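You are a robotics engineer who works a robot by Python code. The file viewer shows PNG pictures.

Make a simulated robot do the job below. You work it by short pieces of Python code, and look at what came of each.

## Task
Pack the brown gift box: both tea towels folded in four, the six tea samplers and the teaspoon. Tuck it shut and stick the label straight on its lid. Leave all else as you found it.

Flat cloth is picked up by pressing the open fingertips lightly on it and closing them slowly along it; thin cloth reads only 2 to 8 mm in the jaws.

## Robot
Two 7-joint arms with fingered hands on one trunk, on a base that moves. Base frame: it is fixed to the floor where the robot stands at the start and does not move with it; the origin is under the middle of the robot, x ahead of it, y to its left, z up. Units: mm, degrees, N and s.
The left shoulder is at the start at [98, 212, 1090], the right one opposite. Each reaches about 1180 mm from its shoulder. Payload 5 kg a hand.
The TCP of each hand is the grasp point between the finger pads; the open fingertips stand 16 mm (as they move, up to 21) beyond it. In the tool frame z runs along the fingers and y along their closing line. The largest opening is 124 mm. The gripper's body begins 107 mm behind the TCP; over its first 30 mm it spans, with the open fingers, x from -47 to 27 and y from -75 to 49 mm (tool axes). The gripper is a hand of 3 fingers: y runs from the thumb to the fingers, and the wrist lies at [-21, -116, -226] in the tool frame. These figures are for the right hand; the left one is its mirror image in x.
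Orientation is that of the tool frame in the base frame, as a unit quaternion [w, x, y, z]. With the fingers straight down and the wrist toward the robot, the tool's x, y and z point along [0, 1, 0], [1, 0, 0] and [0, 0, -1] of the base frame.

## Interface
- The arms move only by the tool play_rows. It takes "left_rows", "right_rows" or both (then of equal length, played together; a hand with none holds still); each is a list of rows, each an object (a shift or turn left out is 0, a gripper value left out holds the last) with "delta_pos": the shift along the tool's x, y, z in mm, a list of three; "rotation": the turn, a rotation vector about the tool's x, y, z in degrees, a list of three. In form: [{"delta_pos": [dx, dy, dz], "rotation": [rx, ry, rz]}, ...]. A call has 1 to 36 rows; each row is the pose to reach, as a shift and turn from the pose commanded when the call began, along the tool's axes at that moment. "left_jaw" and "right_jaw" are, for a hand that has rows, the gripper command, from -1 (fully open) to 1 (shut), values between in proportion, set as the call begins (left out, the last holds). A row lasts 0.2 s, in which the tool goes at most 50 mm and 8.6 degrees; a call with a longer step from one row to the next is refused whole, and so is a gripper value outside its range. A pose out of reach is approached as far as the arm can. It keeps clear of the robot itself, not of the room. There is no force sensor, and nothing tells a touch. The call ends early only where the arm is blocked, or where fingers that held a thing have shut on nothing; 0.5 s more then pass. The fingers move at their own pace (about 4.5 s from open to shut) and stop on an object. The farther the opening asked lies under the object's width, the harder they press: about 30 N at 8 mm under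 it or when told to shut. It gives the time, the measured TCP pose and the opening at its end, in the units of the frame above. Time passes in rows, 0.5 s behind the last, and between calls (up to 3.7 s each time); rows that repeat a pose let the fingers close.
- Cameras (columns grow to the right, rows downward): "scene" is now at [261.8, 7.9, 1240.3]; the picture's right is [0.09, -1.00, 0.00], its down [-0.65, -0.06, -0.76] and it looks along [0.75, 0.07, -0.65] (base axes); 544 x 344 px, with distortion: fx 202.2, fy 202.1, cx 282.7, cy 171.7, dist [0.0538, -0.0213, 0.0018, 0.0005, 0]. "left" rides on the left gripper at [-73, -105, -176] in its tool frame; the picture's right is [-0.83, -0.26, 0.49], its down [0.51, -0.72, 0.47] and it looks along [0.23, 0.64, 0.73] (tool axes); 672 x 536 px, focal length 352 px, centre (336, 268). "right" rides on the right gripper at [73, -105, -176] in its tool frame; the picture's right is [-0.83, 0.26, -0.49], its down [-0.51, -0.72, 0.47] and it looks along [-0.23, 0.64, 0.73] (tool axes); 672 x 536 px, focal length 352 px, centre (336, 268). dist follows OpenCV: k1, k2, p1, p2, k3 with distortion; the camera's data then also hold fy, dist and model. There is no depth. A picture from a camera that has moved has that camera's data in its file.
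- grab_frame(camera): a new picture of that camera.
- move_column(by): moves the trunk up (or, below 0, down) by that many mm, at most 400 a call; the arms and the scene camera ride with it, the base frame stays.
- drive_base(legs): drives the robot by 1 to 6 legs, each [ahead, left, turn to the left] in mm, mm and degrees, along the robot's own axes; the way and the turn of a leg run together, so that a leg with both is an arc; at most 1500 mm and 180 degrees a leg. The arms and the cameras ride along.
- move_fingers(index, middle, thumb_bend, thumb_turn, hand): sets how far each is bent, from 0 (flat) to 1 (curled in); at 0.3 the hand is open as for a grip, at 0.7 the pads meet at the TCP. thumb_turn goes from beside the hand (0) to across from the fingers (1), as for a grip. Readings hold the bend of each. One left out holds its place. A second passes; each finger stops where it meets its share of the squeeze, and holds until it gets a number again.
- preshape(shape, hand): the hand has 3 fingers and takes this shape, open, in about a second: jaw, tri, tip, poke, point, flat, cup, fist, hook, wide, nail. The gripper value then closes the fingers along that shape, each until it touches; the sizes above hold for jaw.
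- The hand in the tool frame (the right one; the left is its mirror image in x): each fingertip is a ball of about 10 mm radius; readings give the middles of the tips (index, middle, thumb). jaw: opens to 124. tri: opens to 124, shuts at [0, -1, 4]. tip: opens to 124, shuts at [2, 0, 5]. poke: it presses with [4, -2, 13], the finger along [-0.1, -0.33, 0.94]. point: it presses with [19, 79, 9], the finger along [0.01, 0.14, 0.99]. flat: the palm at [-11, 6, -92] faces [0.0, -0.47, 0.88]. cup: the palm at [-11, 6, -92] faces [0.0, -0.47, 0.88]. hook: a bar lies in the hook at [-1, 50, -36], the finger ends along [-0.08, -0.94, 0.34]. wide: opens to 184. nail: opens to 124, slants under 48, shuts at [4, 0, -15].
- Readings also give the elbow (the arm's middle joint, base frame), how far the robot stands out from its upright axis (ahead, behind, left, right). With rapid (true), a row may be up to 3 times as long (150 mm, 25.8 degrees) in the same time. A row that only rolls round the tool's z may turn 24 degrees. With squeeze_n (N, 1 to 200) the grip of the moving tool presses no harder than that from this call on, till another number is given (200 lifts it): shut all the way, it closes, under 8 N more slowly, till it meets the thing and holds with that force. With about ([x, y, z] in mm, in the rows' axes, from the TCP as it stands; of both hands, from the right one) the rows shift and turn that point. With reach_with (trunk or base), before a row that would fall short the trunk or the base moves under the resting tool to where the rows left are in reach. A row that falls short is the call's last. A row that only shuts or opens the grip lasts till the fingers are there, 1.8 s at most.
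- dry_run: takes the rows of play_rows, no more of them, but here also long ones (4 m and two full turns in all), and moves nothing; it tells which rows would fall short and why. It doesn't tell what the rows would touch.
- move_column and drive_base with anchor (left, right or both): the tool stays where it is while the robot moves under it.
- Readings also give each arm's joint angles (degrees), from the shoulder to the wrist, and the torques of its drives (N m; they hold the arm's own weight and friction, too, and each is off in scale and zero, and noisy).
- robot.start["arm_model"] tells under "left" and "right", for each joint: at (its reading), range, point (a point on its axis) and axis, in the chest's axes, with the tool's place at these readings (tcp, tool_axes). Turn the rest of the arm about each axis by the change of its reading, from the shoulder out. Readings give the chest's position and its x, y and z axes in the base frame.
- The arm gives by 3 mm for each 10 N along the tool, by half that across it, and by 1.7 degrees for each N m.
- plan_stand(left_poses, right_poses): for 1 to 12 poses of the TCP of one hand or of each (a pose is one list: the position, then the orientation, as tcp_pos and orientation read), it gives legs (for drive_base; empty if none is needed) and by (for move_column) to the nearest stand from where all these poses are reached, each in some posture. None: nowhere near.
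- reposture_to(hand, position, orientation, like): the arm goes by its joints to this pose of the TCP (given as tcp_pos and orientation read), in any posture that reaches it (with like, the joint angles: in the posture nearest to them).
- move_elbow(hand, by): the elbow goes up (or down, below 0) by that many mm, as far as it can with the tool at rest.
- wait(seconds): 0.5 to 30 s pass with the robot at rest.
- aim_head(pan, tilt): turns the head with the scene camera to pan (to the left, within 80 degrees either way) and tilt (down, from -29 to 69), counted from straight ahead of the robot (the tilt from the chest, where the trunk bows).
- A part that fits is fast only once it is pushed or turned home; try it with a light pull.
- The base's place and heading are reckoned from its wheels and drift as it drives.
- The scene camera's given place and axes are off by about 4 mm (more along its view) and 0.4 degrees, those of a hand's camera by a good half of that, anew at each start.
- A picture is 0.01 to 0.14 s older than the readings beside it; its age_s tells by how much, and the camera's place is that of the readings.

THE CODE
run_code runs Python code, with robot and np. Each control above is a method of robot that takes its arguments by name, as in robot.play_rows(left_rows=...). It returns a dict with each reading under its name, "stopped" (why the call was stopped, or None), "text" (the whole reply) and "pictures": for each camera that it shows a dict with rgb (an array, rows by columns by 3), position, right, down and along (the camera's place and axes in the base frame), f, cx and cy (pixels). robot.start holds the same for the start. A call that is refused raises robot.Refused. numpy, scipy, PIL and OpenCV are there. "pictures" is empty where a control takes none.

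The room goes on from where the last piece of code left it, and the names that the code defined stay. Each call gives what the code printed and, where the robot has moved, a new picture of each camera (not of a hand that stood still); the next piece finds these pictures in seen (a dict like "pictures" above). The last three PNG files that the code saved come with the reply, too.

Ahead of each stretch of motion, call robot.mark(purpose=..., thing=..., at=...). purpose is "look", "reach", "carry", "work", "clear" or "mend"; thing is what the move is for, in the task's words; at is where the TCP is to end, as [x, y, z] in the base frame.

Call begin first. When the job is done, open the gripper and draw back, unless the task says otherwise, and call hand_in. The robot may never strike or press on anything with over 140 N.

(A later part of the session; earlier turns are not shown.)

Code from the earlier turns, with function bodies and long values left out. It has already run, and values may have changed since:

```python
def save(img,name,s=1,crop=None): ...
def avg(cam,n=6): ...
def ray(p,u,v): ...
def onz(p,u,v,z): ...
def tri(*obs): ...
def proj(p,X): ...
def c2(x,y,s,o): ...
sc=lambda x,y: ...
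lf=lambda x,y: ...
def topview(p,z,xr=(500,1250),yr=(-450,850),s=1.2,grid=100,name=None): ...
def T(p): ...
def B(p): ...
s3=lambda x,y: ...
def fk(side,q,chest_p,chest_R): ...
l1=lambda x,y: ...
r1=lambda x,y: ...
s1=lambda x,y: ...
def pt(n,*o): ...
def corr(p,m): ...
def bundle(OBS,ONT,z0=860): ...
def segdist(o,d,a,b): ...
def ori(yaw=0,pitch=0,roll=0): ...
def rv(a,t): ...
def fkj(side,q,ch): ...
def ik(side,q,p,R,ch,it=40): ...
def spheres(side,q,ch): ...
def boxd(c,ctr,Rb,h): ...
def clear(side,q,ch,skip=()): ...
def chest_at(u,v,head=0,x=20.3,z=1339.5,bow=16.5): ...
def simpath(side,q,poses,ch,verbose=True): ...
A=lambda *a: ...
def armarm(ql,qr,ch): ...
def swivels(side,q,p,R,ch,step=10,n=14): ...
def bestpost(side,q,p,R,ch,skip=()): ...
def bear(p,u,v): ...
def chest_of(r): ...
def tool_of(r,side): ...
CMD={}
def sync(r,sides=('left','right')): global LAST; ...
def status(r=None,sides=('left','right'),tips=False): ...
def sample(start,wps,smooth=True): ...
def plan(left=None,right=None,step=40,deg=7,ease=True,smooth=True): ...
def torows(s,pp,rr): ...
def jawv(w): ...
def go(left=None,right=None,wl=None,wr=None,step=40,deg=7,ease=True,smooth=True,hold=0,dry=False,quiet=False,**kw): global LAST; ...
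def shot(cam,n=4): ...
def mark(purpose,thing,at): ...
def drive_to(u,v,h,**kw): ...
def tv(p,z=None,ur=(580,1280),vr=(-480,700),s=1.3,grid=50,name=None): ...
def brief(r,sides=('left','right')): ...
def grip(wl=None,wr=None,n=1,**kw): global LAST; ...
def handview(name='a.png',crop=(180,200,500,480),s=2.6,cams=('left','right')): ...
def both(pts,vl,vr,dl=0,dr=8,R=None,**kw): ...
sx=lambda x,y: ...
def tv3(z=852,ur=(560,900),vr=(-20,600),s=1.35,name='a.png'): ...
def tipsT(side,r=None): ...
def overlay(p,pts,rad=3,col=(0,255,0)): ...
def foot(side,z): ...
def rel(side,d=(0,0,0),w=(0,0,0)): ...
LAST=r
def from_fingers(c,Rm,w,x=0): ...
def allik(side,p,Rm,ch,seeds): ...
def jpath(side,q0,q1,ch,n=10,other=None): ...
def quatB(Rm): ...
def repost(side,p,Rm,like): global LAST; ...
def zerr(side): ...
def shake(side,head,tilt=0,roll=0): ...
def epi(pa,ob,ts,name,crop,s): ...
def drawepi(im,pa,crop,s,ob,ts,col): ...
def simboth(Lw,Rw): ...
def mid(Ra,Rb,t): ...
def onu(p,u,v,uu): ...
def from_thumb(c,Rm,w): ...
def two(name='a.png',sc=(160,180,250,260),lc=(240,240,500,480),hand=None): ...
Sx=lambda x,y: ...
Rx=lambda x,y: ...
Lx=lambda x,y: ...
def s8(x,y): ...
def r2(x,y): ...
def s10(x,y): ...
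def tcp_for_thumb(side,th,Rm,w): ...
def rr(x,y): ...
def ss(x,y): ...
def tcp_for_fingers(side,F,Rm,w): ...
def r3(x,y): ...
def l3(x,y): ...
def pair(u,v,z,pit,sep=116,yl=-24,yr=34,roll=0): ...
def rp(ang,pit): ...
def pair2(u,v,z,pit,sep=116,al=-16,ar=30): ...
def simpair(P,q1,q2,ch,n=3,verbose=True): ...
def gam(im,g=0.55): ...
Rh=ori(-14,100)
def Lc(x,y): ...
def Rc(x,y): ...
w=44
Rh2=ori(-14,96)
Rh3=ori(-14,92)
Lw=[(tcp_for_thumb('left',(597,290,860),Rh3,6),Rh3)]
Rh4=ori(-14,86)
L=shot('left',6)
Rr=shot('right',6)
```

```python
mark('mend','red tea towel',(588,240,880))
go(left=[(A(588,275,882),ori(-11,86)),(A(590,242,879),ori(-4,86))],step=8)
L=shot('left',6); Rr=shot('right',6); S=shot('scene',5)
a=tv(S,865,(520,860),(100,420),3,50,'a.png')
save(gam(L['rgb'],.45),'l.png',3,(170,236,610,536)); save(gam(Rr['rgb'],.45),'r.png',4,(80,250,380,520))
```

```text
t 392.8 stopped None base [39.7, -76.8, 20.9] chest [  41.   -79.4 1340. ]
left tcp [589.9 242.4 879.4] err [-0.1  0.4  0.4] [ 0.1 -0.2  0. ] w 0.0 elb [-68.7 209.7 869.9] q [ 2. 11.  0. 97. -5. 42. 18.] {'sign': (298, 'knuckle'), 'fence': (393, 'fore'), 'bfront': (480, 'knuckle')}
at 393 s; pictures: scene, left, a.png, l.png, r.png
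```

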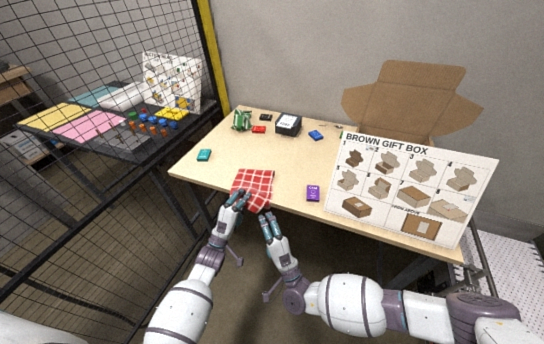

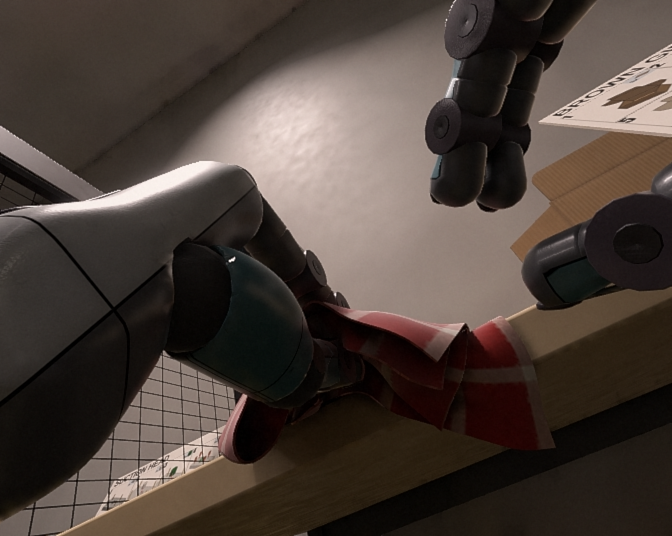

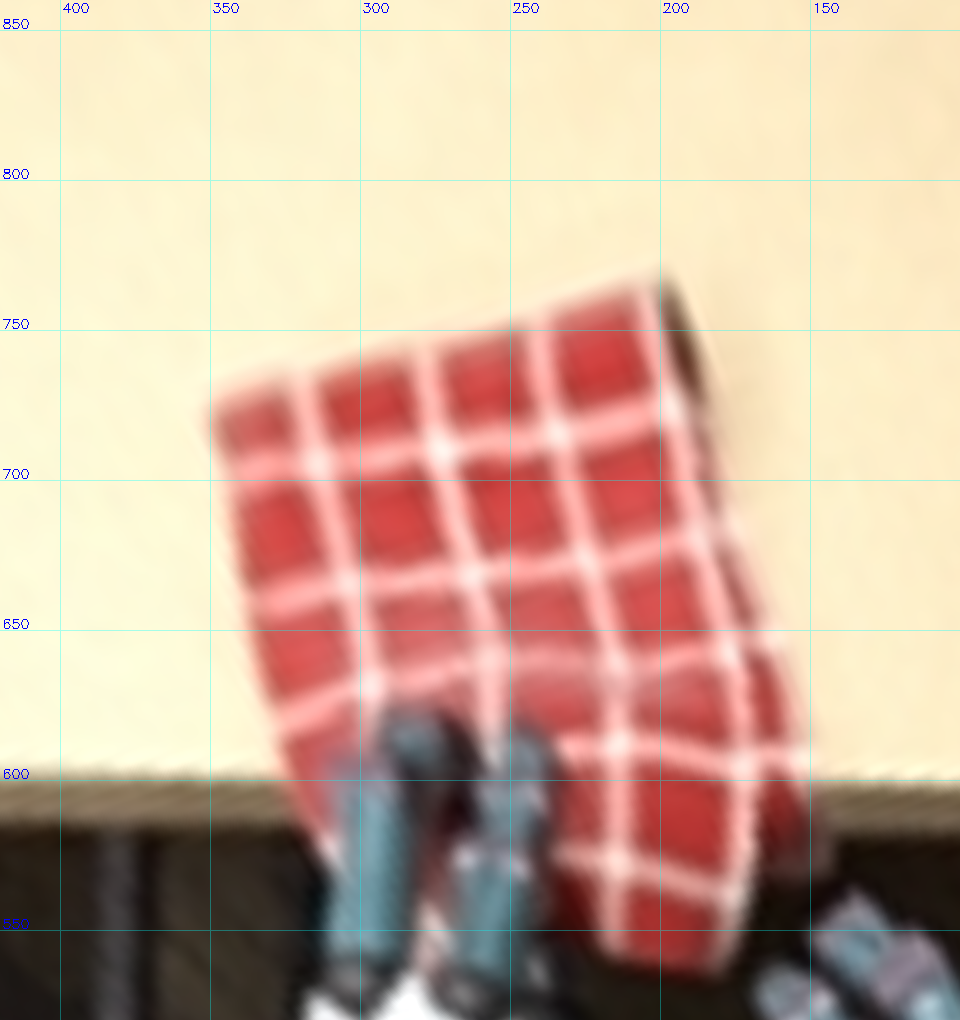

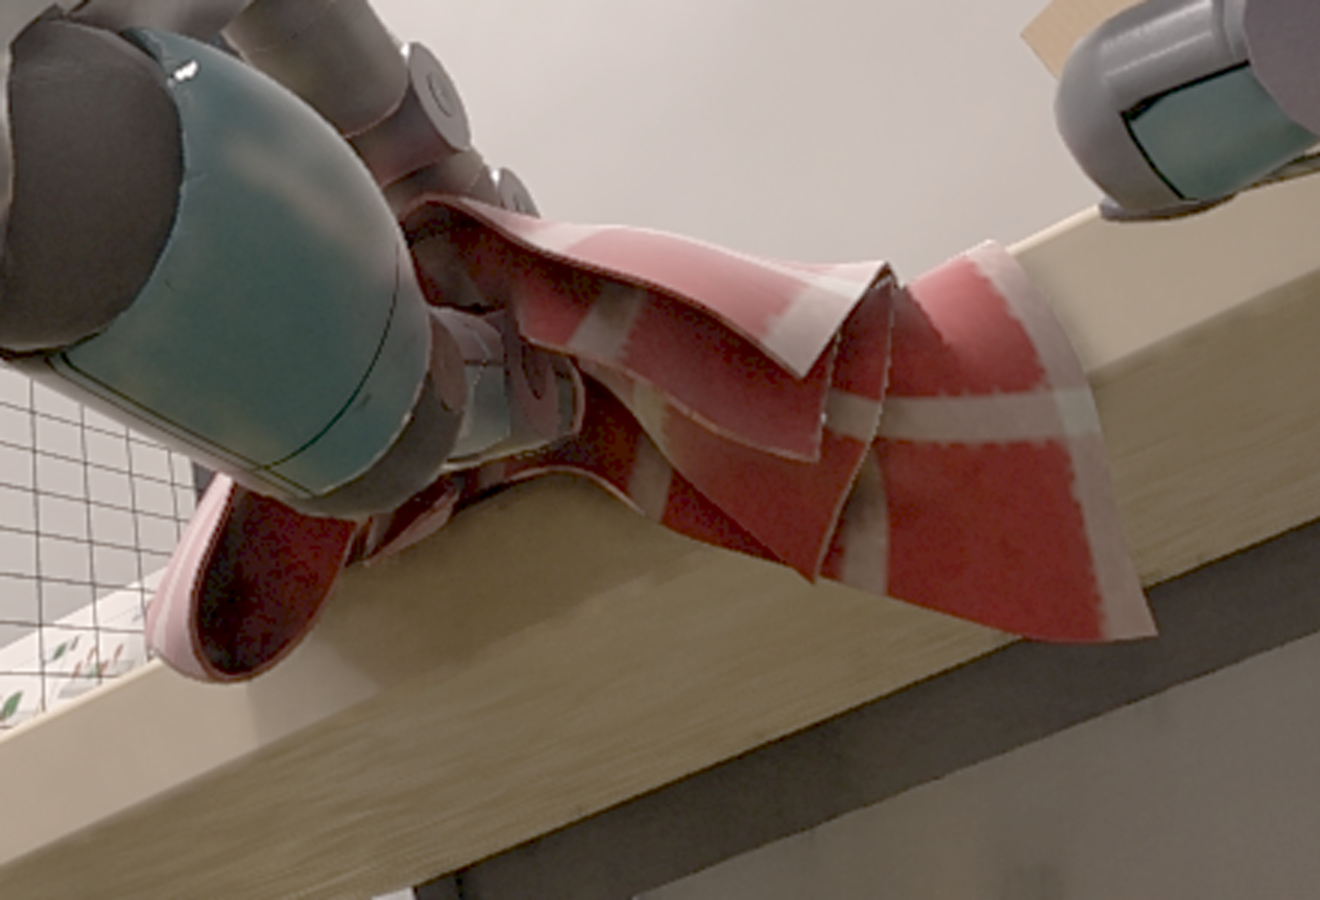

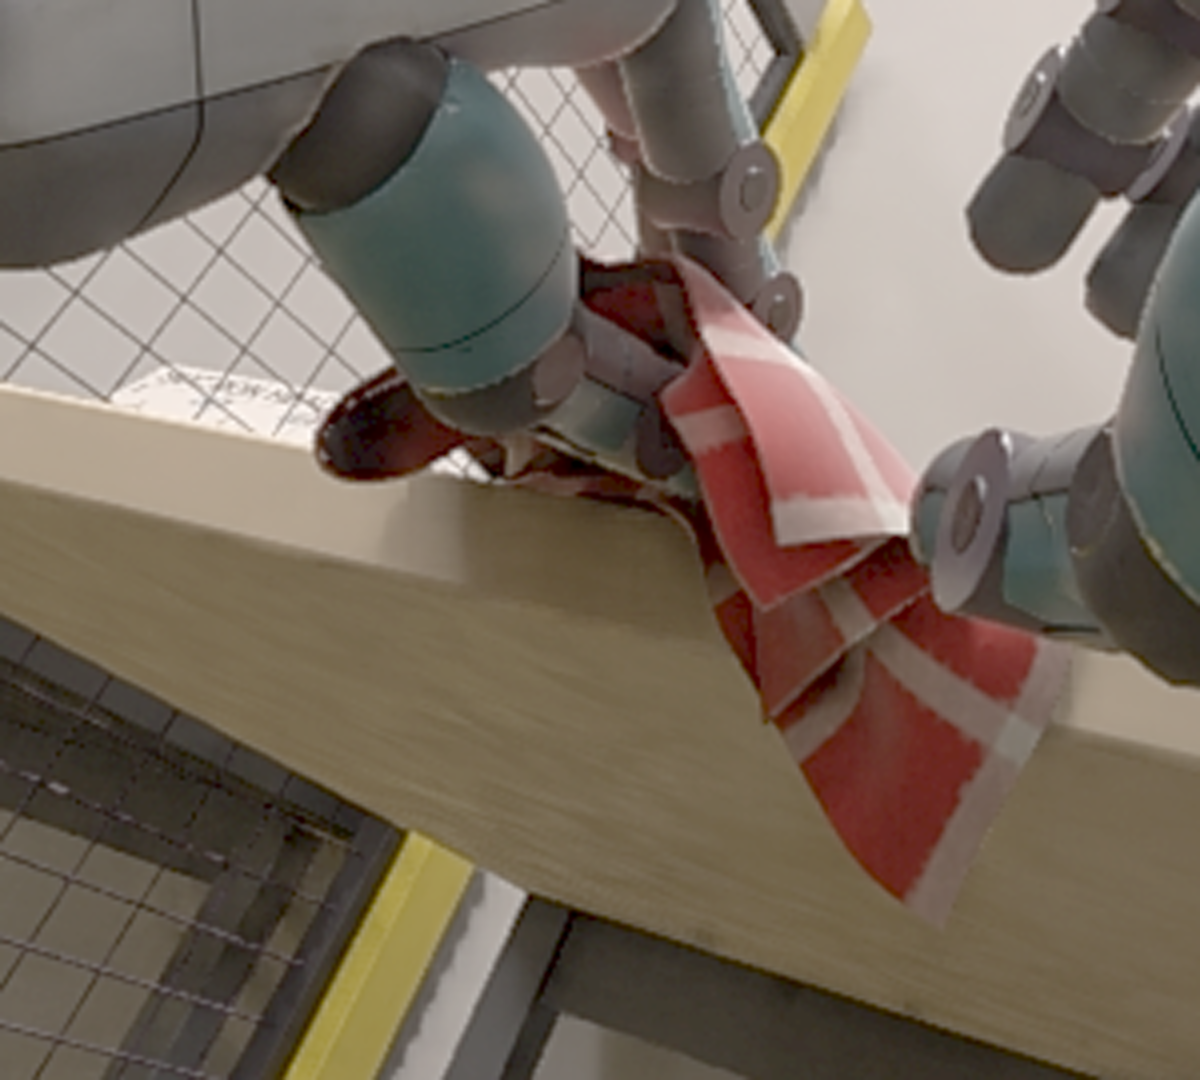

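```python
def Lc(x,y): return (L,170+x/3-.33,236+y/3-.33)
def Rc(x,y): return (Rr,80+x/4-.37,250+y/4-.37)
pt('L1 corner',Lc(1155,635),Rc(938,925))
pt('L1 edge c1',Lc(1098,412),Rc(1040,740))
pt('L1 s1 hem',Lc(862,590),Rc(795,755))
pt('L1 s2 hem',Lc(650,512),Rc(712,585))
pt('L2 corner',Lc(815,580),Rc(768,720))
pt('L3 corner',Lc(820,460),Rc(765,610))
pt('L4 corner',Lc(805,375),Rc(778,543))
pt('L2 edge c1',Lc(878,415),Rc(862,635))
pt('L4 edge c1',Lc(858,292),Rc(900,530))
print(tipsT('left'),tipsT('right'))
save(gam(L['rgb'],.4),'l.png',8,(260,360,400,450));save(gam(Rr['rgb'],.4),'r.png',9,(150,330,270,400))
```

```text
L1 corner [616.2 164.2 790.1] [3.5, 3.5]
L1 edge c1 [609.3 152.9 822.2] [2.4, 2.4]
L1 s1 hem [613. 202. 811.] [3.8, 3.8]
L1 s2 hem [601.5 229.  835.2] [2.9, 2.9]
L2 corner [608.1 208.  814.7] [3.7, 3.7]
L3 corner [565.9 194.9 822.5] [3.5, 3.5]
L4 corner [552.8 190.5 830.1] [3.5, 3.5]
L2 edge c1 [586.2 184.9 828.8] [4.2, 4.2]
L4 edge c1 [571.4 178.1 843.7] [3.5, 3.5]
[[594.6 232.6 883.1]
 [596.  256.8 884.1]
 [593.2 241.8 864.4]] [[517.2 150.8 872.7]
 [533.6 133.4 874. ]
 [521.6 142.1 825.3]]
at 393 s; pictures: l.png, r.png
```

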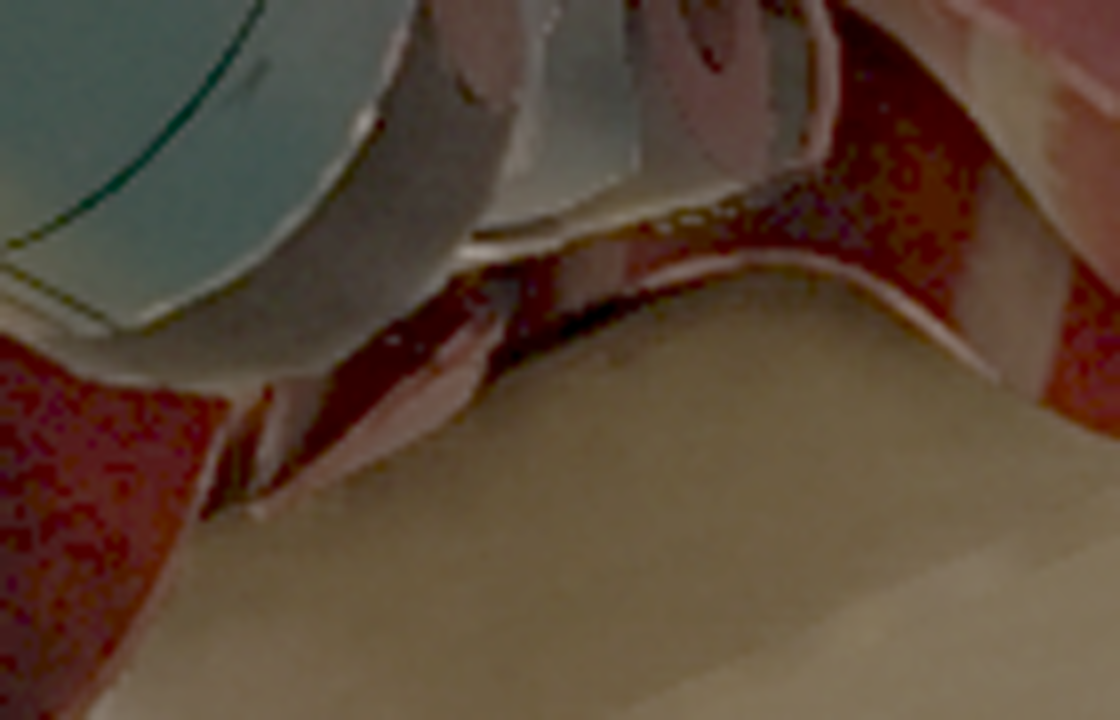

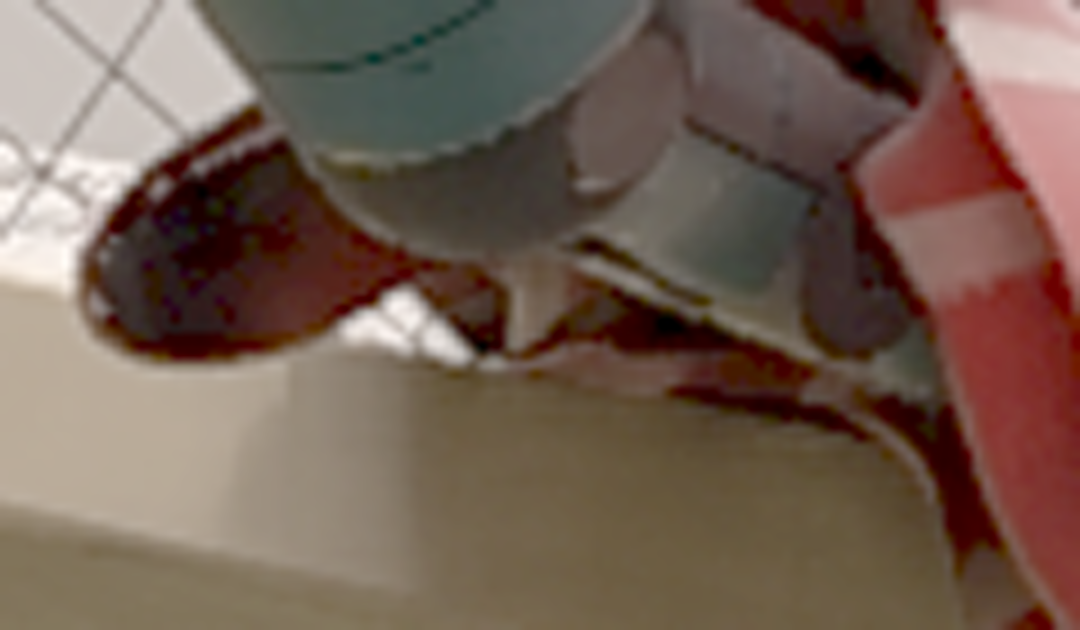

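```python
Rq=ori(46,88)
Rw=[(tcp_for_thumb('right',(570,148,838),Rq,28),Rq),(tcp_for_thumb('right',(599,165,840),Rq,28),Rq)]
simboth([CMD['left']]*2,Rw)
mark('mend','red tea towel',Rw[-1][0])
go(right=Rw,step=16)
print(tipsT('right'))
L=shot('left',4)
save(gam(L['rgb'],.5),'l.png',3,(232,200,672,500))
```

```text
left [590. 242. 879.] err 0 q [ 2. 11.  0. 97. -5. 42. 18.] elb [-69. 210. 870.] {'table': (80, 'thumb'), 'sign': (297, 'knuckle'), 'fence': (394, 'fore')}
right [567.7 145.6 863.4] err 0 q [  57.   25. -102.   88. -103.  -76.  141.] elb [ 404. -410.  990.] {'table': (69, 'knuckle'), 'sign': (130, 'fore'), 'bfront': (373, 'knuckle')}
   gap (64, 'cam', 'cam') sep 100
left [590. 242. 879.] err 0 q [ 2. 11.  0. 97. -5. 42. 18.] elb [-69. 210. 870.] {'table': (80, 'thumb'), 'sign': (297, 'knuckle'), 'fence': (394, 'fore')}
right [596.7 162.6 865.4] err 0 q [  59.   23. -101.   84. -102.  -75.  143.] elb [ 414. -391.  993.] {'table': (44, 'thumb'), 'sign': (109, 'fore'), 'bfront': (352, 'fore')}
   gap (49, 'cam', 'cam') sep 81
t 394.7 stopped None base [39.6, -76.9, 20.9] chest [  39.9  -80.1 1339.6]
right tcp [593.5 162.2 866.1] err [-3.2 -0.4  0.7] [-0.1  0.2  0.2] w 28.3 elb [ 413.9 -392.4  993. ] q [  58.   23. -101.   85. -102.  -75.  143.] {'sign': (110, 'fore'), 'bfront': (354, 'fore'), 'bleft': (356, 'fore')}
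[[591.  173.  888.2]
 [608.  156.2 889.5]
 [594.3 166.8 841.3]]
at 395 s; pictures: scene, right, l.png
```

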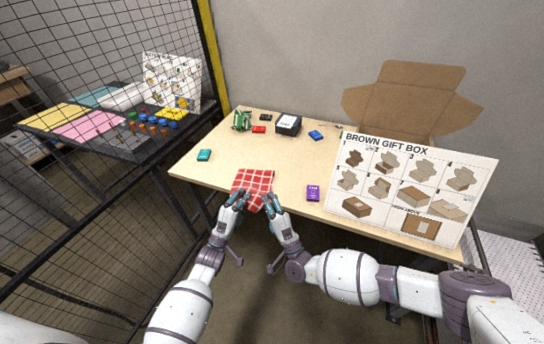

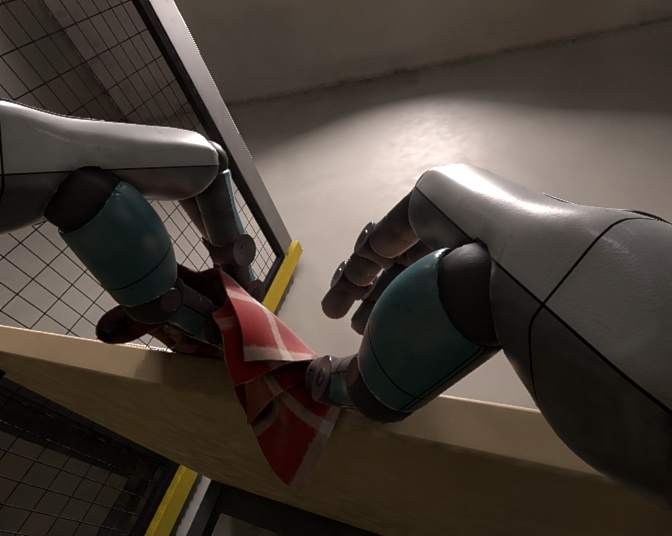

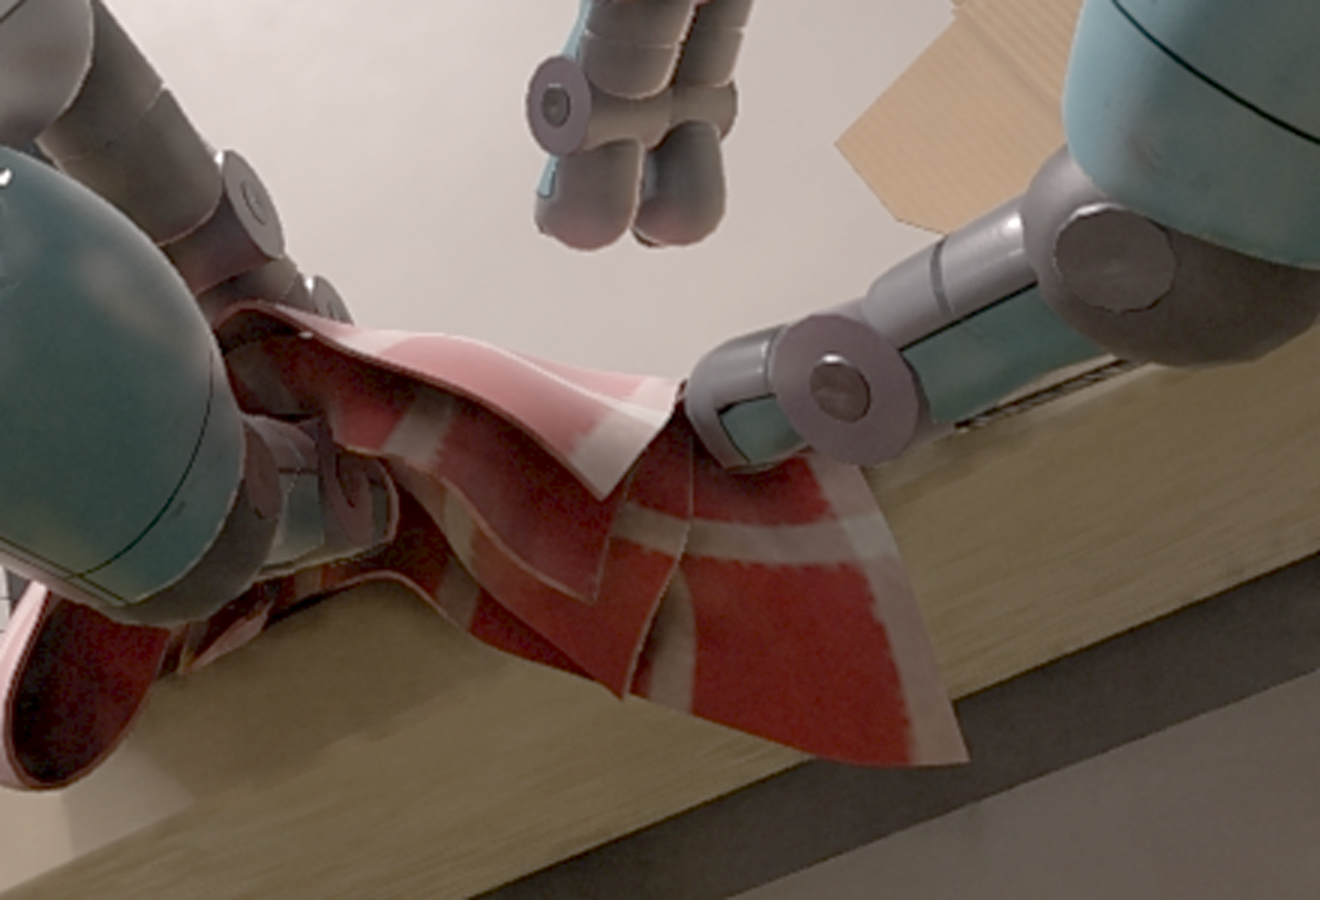

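```python
Lw=[(A(596,268,900),ori(-8,86)),(A(612,292,945),ori(-12,86))]
mark('mend','red tea towel',Lw[-1][0])
go(left=Lw,step=14)
L=shot('left',5); Rr=shot('right',5)
save(gam(L['rgb'],.45),'l.png',3,(170,236,610,536)); save(gam(Rr['rgb'],.45),'r.png',3.4,(40,150,380,480))
```

```text
t 397.6 stopped None base [39.7, -76.8, 20.9] chest [  39.8  -79.5 1339.6]
left tcp [611.6 292.1 945.2] err [-0.4  0.1  0.2] [ 0.1 -0.1  0.2] w 0.0 elb [-48.4 303.8 891.9] q [ 6. 22. -0. 99. -2. 39. 29.] {'fence': (307, 'fore'), 'sign': (348, 'cam'), 'disp': (462, 'knuckle')}
at 398 s; pictures: scene, right, left, l.png, r.png
```

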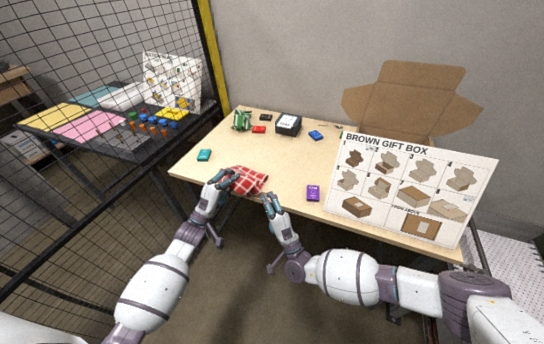

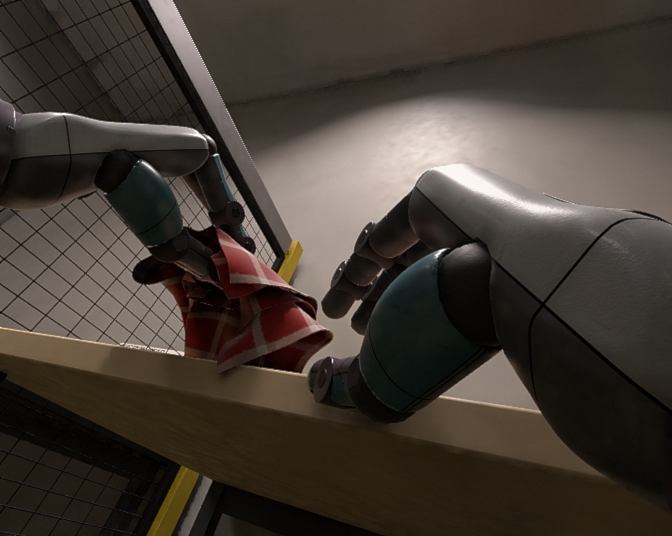

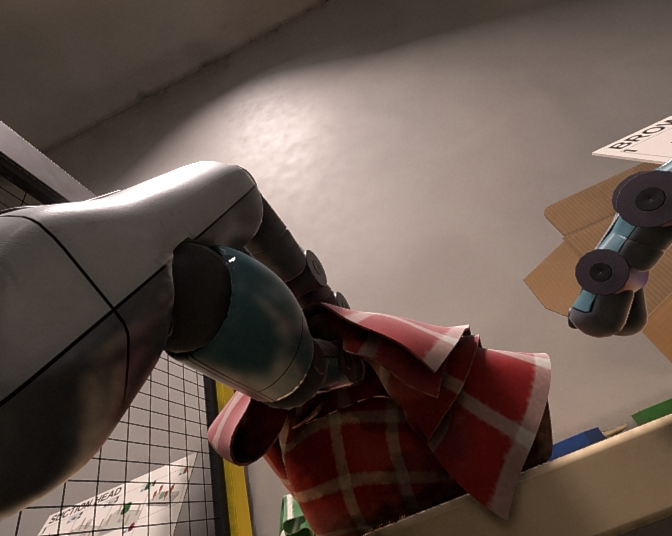

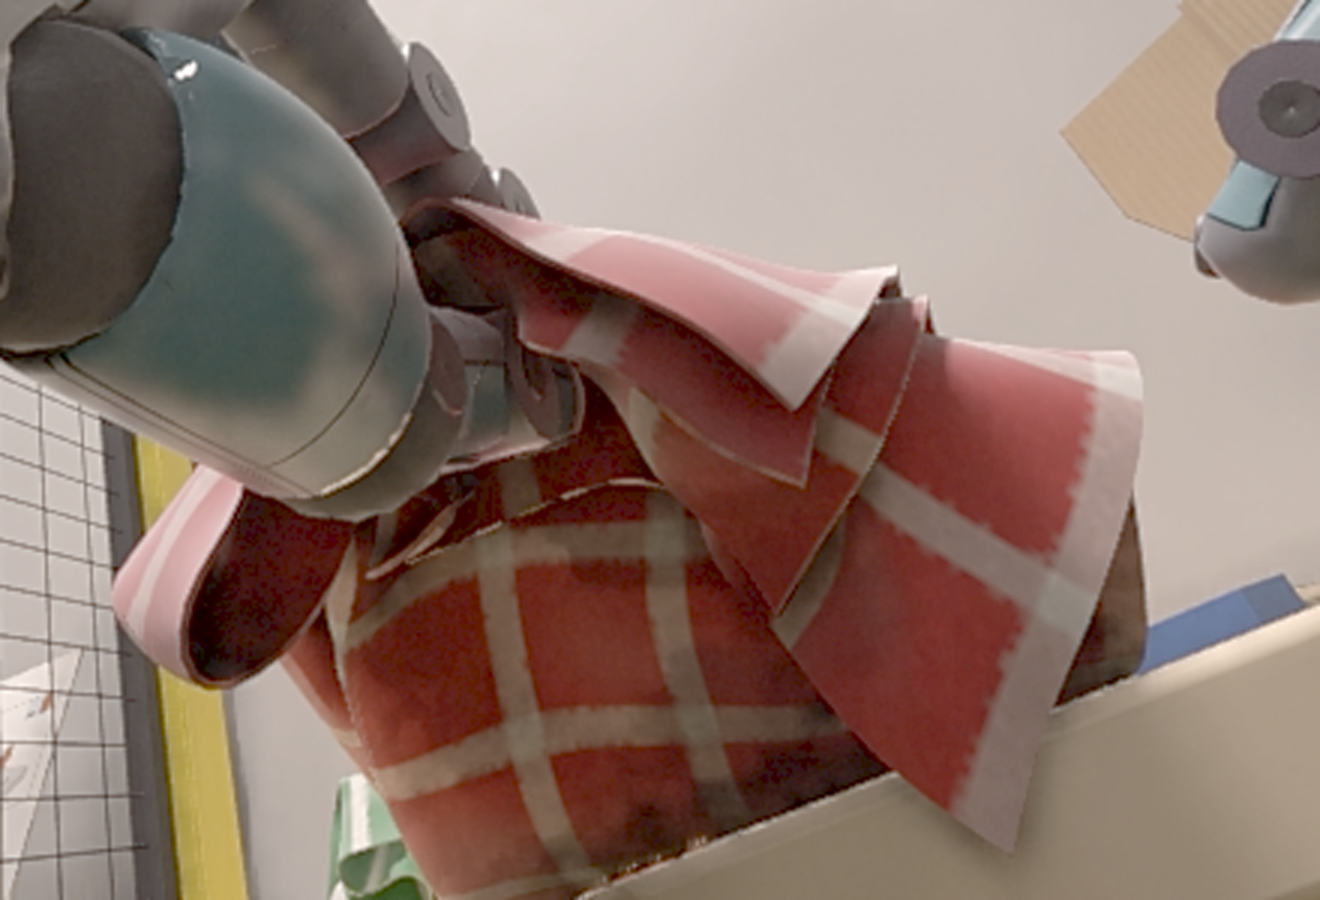

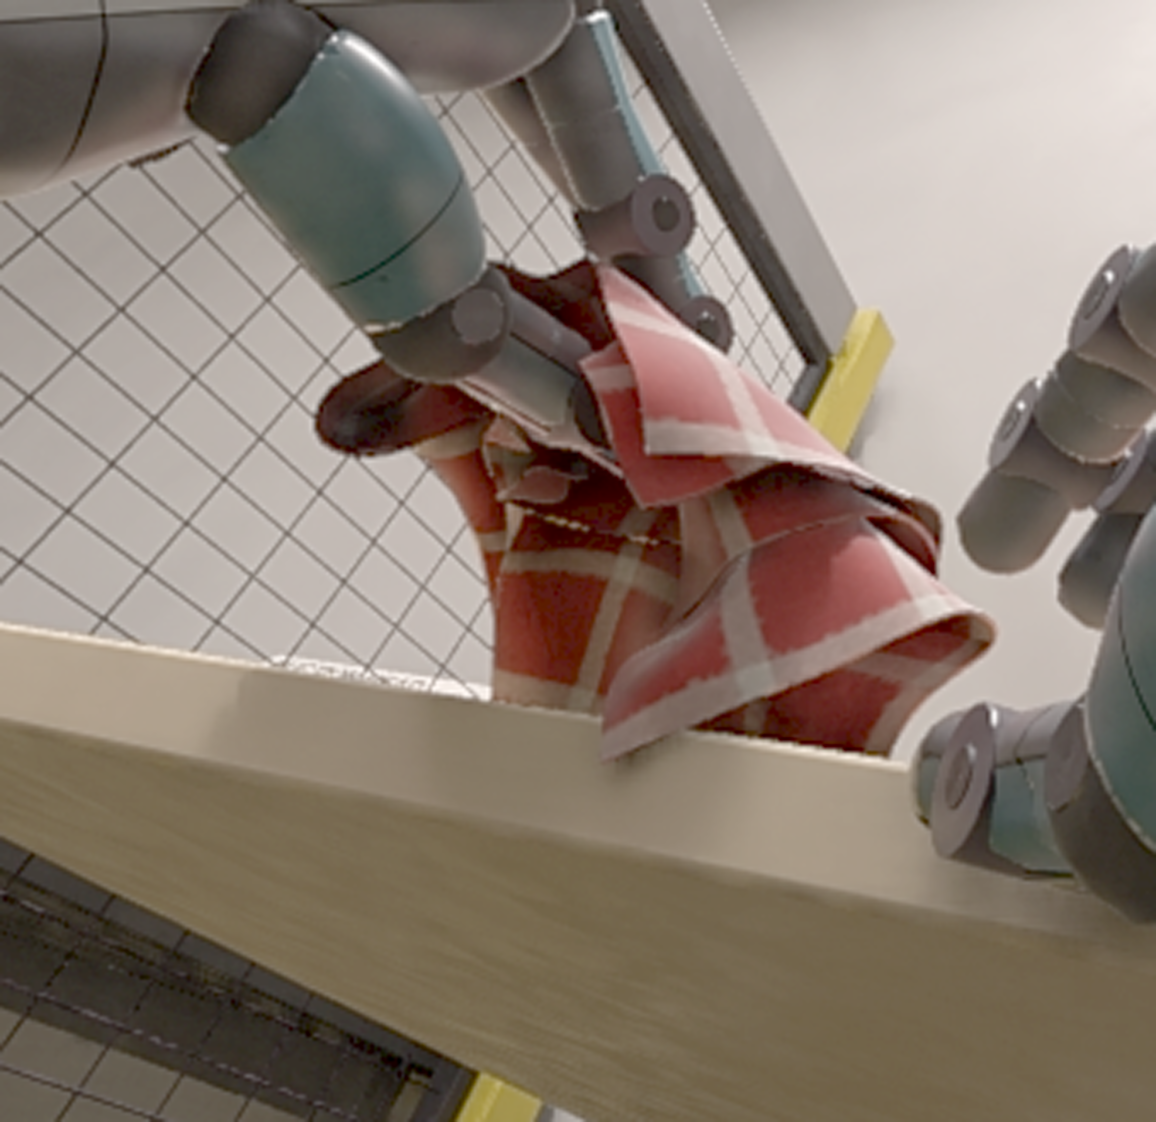

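```python
S=shot('scene',6)
a=tv(S,865,(520,860),(100,420),3,50,'a.png')
save(gam(L['rgb'],.4),'l.png',7,(260,330,440,470));save(gam(Rr['rgb'],.4),'r.png',9,(150,240,290,340))
```

```text
at 398 s; pictures: a.png, l.png, r.png
```

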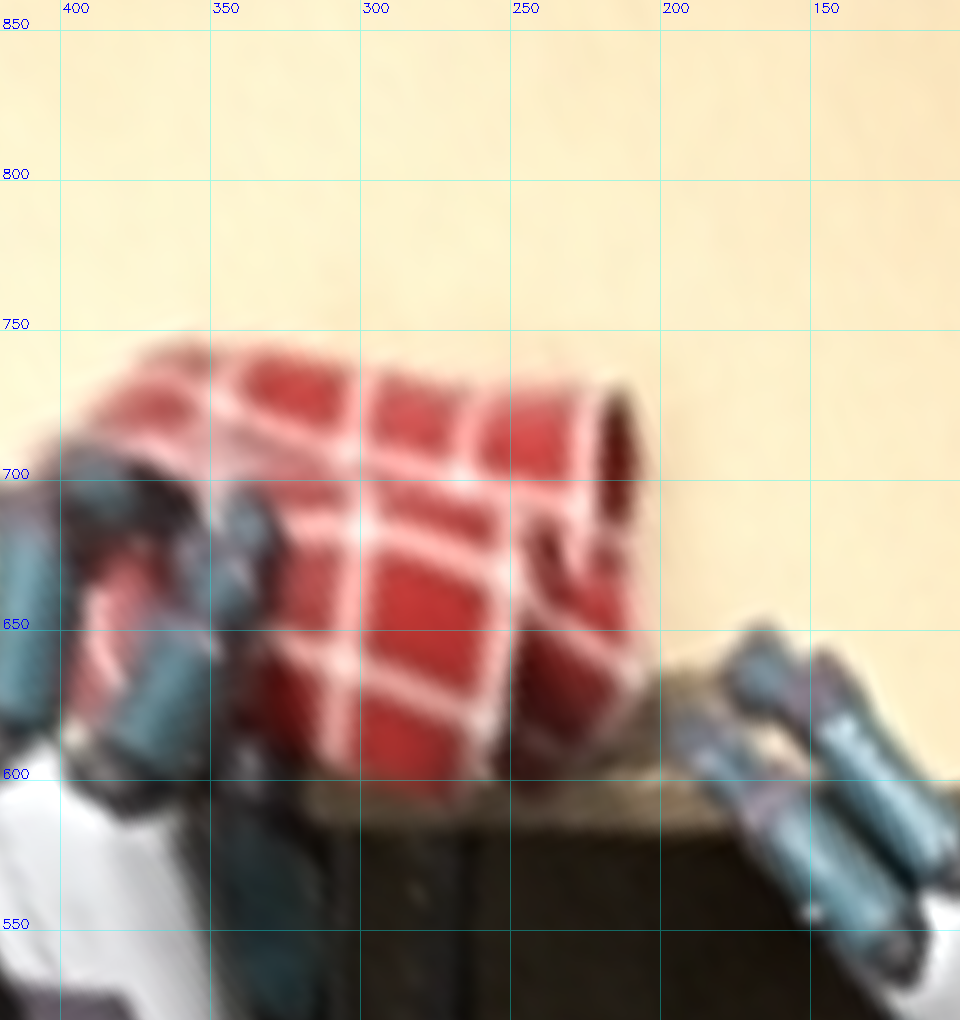

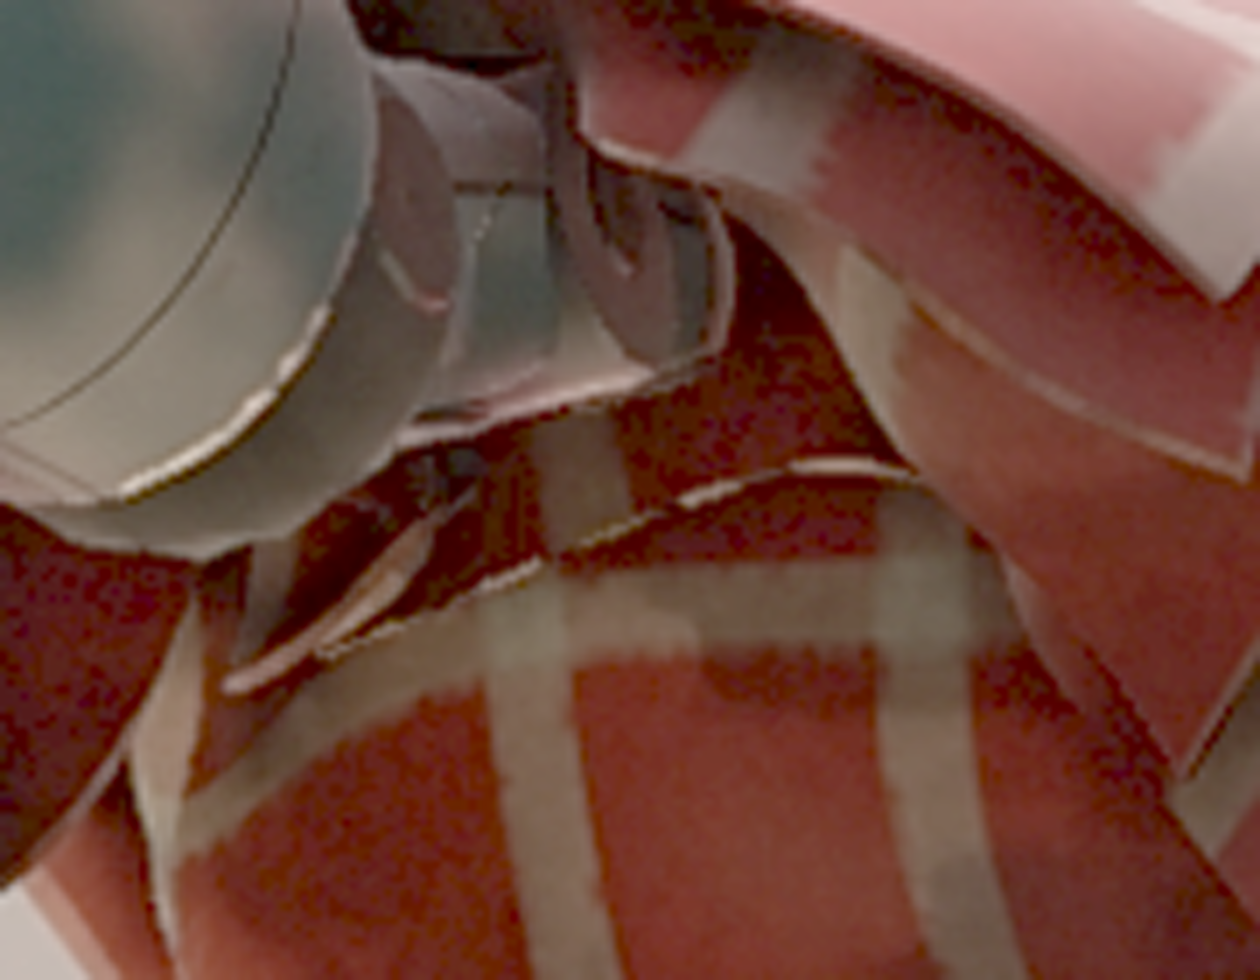

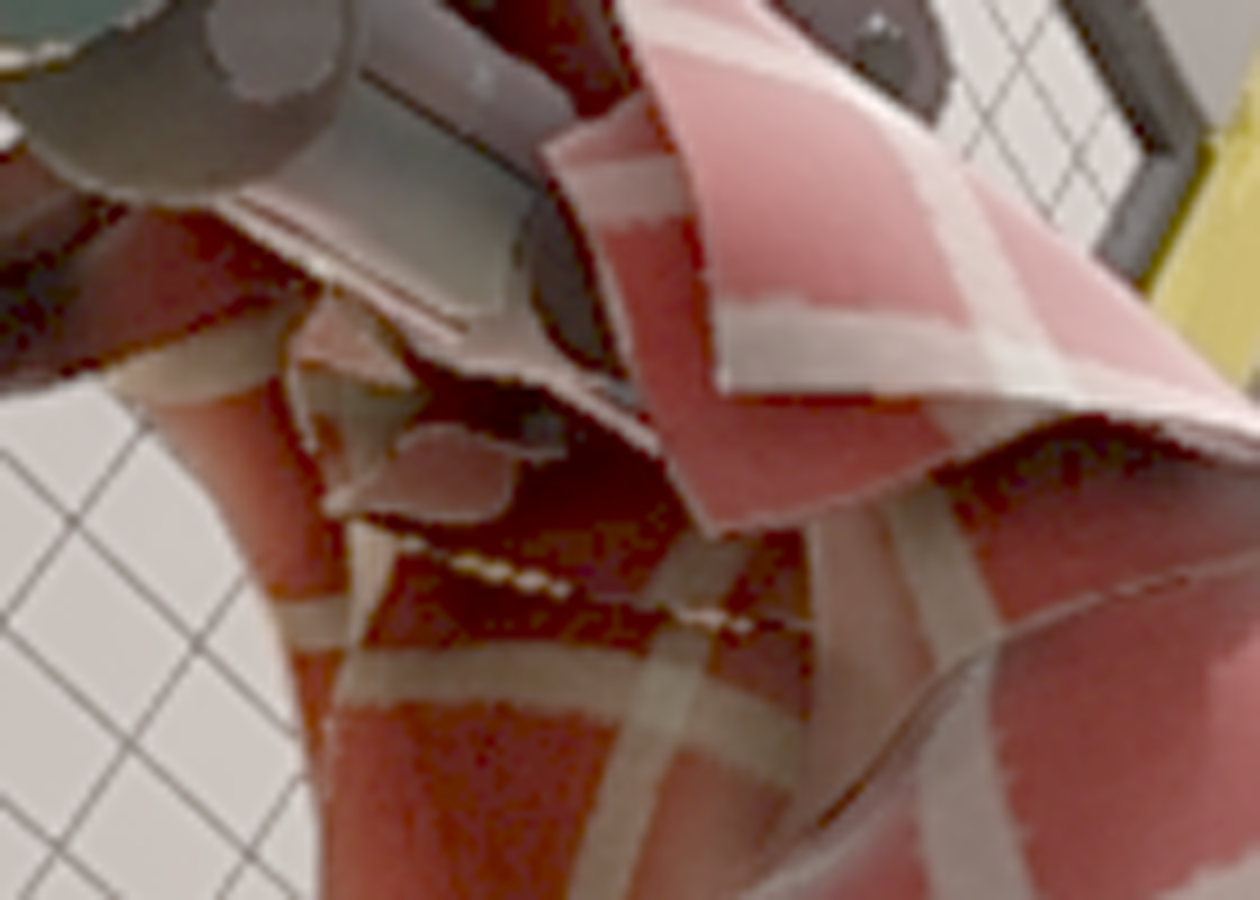

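```python
Lw=[(A(660,290,1020),ori(-10,80)),(A(745,288,1062),ori(-8,72)),(A(762,286,1040),ori(-8,70)),(A(735,284,990),ori(-8,74)),(A(680,282,945),ori(-8,80)),(A(625,280,915),ori(-8,86)),(A(592,280,892),ori(-8,88))]
Rw=[(A(525,135,855),ori(44,88))]
simpath('left',LAST['left_joint angles'],Lw,chest_of(LAST))
mark('clear','red tea towel',Rw[-1][0])
go(right=Rw,step=25,quiet=True)
mark('mend','red tea towel',Lw[-1][0])
go(left=Lw,step=26)
L=shot('left',5); Rr=shot('right',5); S=shot('scene',5)
a=tv(S,865,(520,860),(100,420),3,50,'a.png')
save(gam(L['rgb'],.45),'l.png',3,(170,236,610,536)); save(gam(Rr['rgb'],.45),'r.png',3.4,(40,200,380,480))
```

```text
left [ 660.  290. 1020.] err 0 q [ 11.  26.  -2. 108.  -2.  20.  31.] elb [-15. 336. 901.] {'table': (114, 'thumb'), 'fence': (299, 'fore'), 'sign': (332, 'cam')}
left [ 745.  288. 1062.] err 0 q [ 23.  30.  -8. 107.  -2.   2.  34.] elb [ 70. 375. 922.] {'table': (153, 'fore'), 'fence': (265, 'elbow'), 'sign': (308, 'cam')}
left [ 762.  286. 1040.] err 0 q [ 25.  29. -10. 104.  -2.   2.  34.] elb [ 82. 374. 923.] {'table': (134, 'fore'), 'fence': (266, 'elbow'), 'sign': (296, 'cam')}
left [735. 284. 990.] err 0 q [ 19.  25.  -7. 100.  -4.  13.  31.] elb [ 51. 334. 899.] {'table': (85, 'wrist'), 'sign': (289, 'cam'), 'fence': (306, 'elbow')}
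left [680. 282. 945.] err 0 q [12. 20. -3. 98. -4. 27. 27.] elb [  2. 294. 883.] {'table': (37, 'thumb'), 'sign': (297, 'cam'), 'fence': (326, 'fore')}
left [625. 280. 915.] err 0 q [ 7. 17.  0. 96. -4. 39. 25.] elb [-36. 265. 877.] {'table': (47, 'thumb'), 'sign': (320, 'cam'), 'fence': (338, 'fore')}
left [592. 280. 892.] err 0 q [ 4. 16.  1. 94. -3. 46. 24.] elb [-59. 255. 877.] {'table': (76, 'thumb'), 'sign': (336, 'thumb'), 'fence': (342, 'fore')}
t 403.5 stopped None base [39.7, -76.8, 20.9] chest [  41.1  -79.5 1339.7]
left tcp [592.  279.5 891.8] err [ 0.  -0.5 -0.2] [-0.1 -0.2  0.1] w 0.0 elb [-58.1 255.5 878.1] q [ 4. 16.  1. 94. -3. 46. 24.] {'sign': (335, 'thumb'), 'fence': (343, 'fore'), 'disp': (482, 'knuckle')}
at 404 s; pictures: scene, right, left, a.png, l.png, r.png
```

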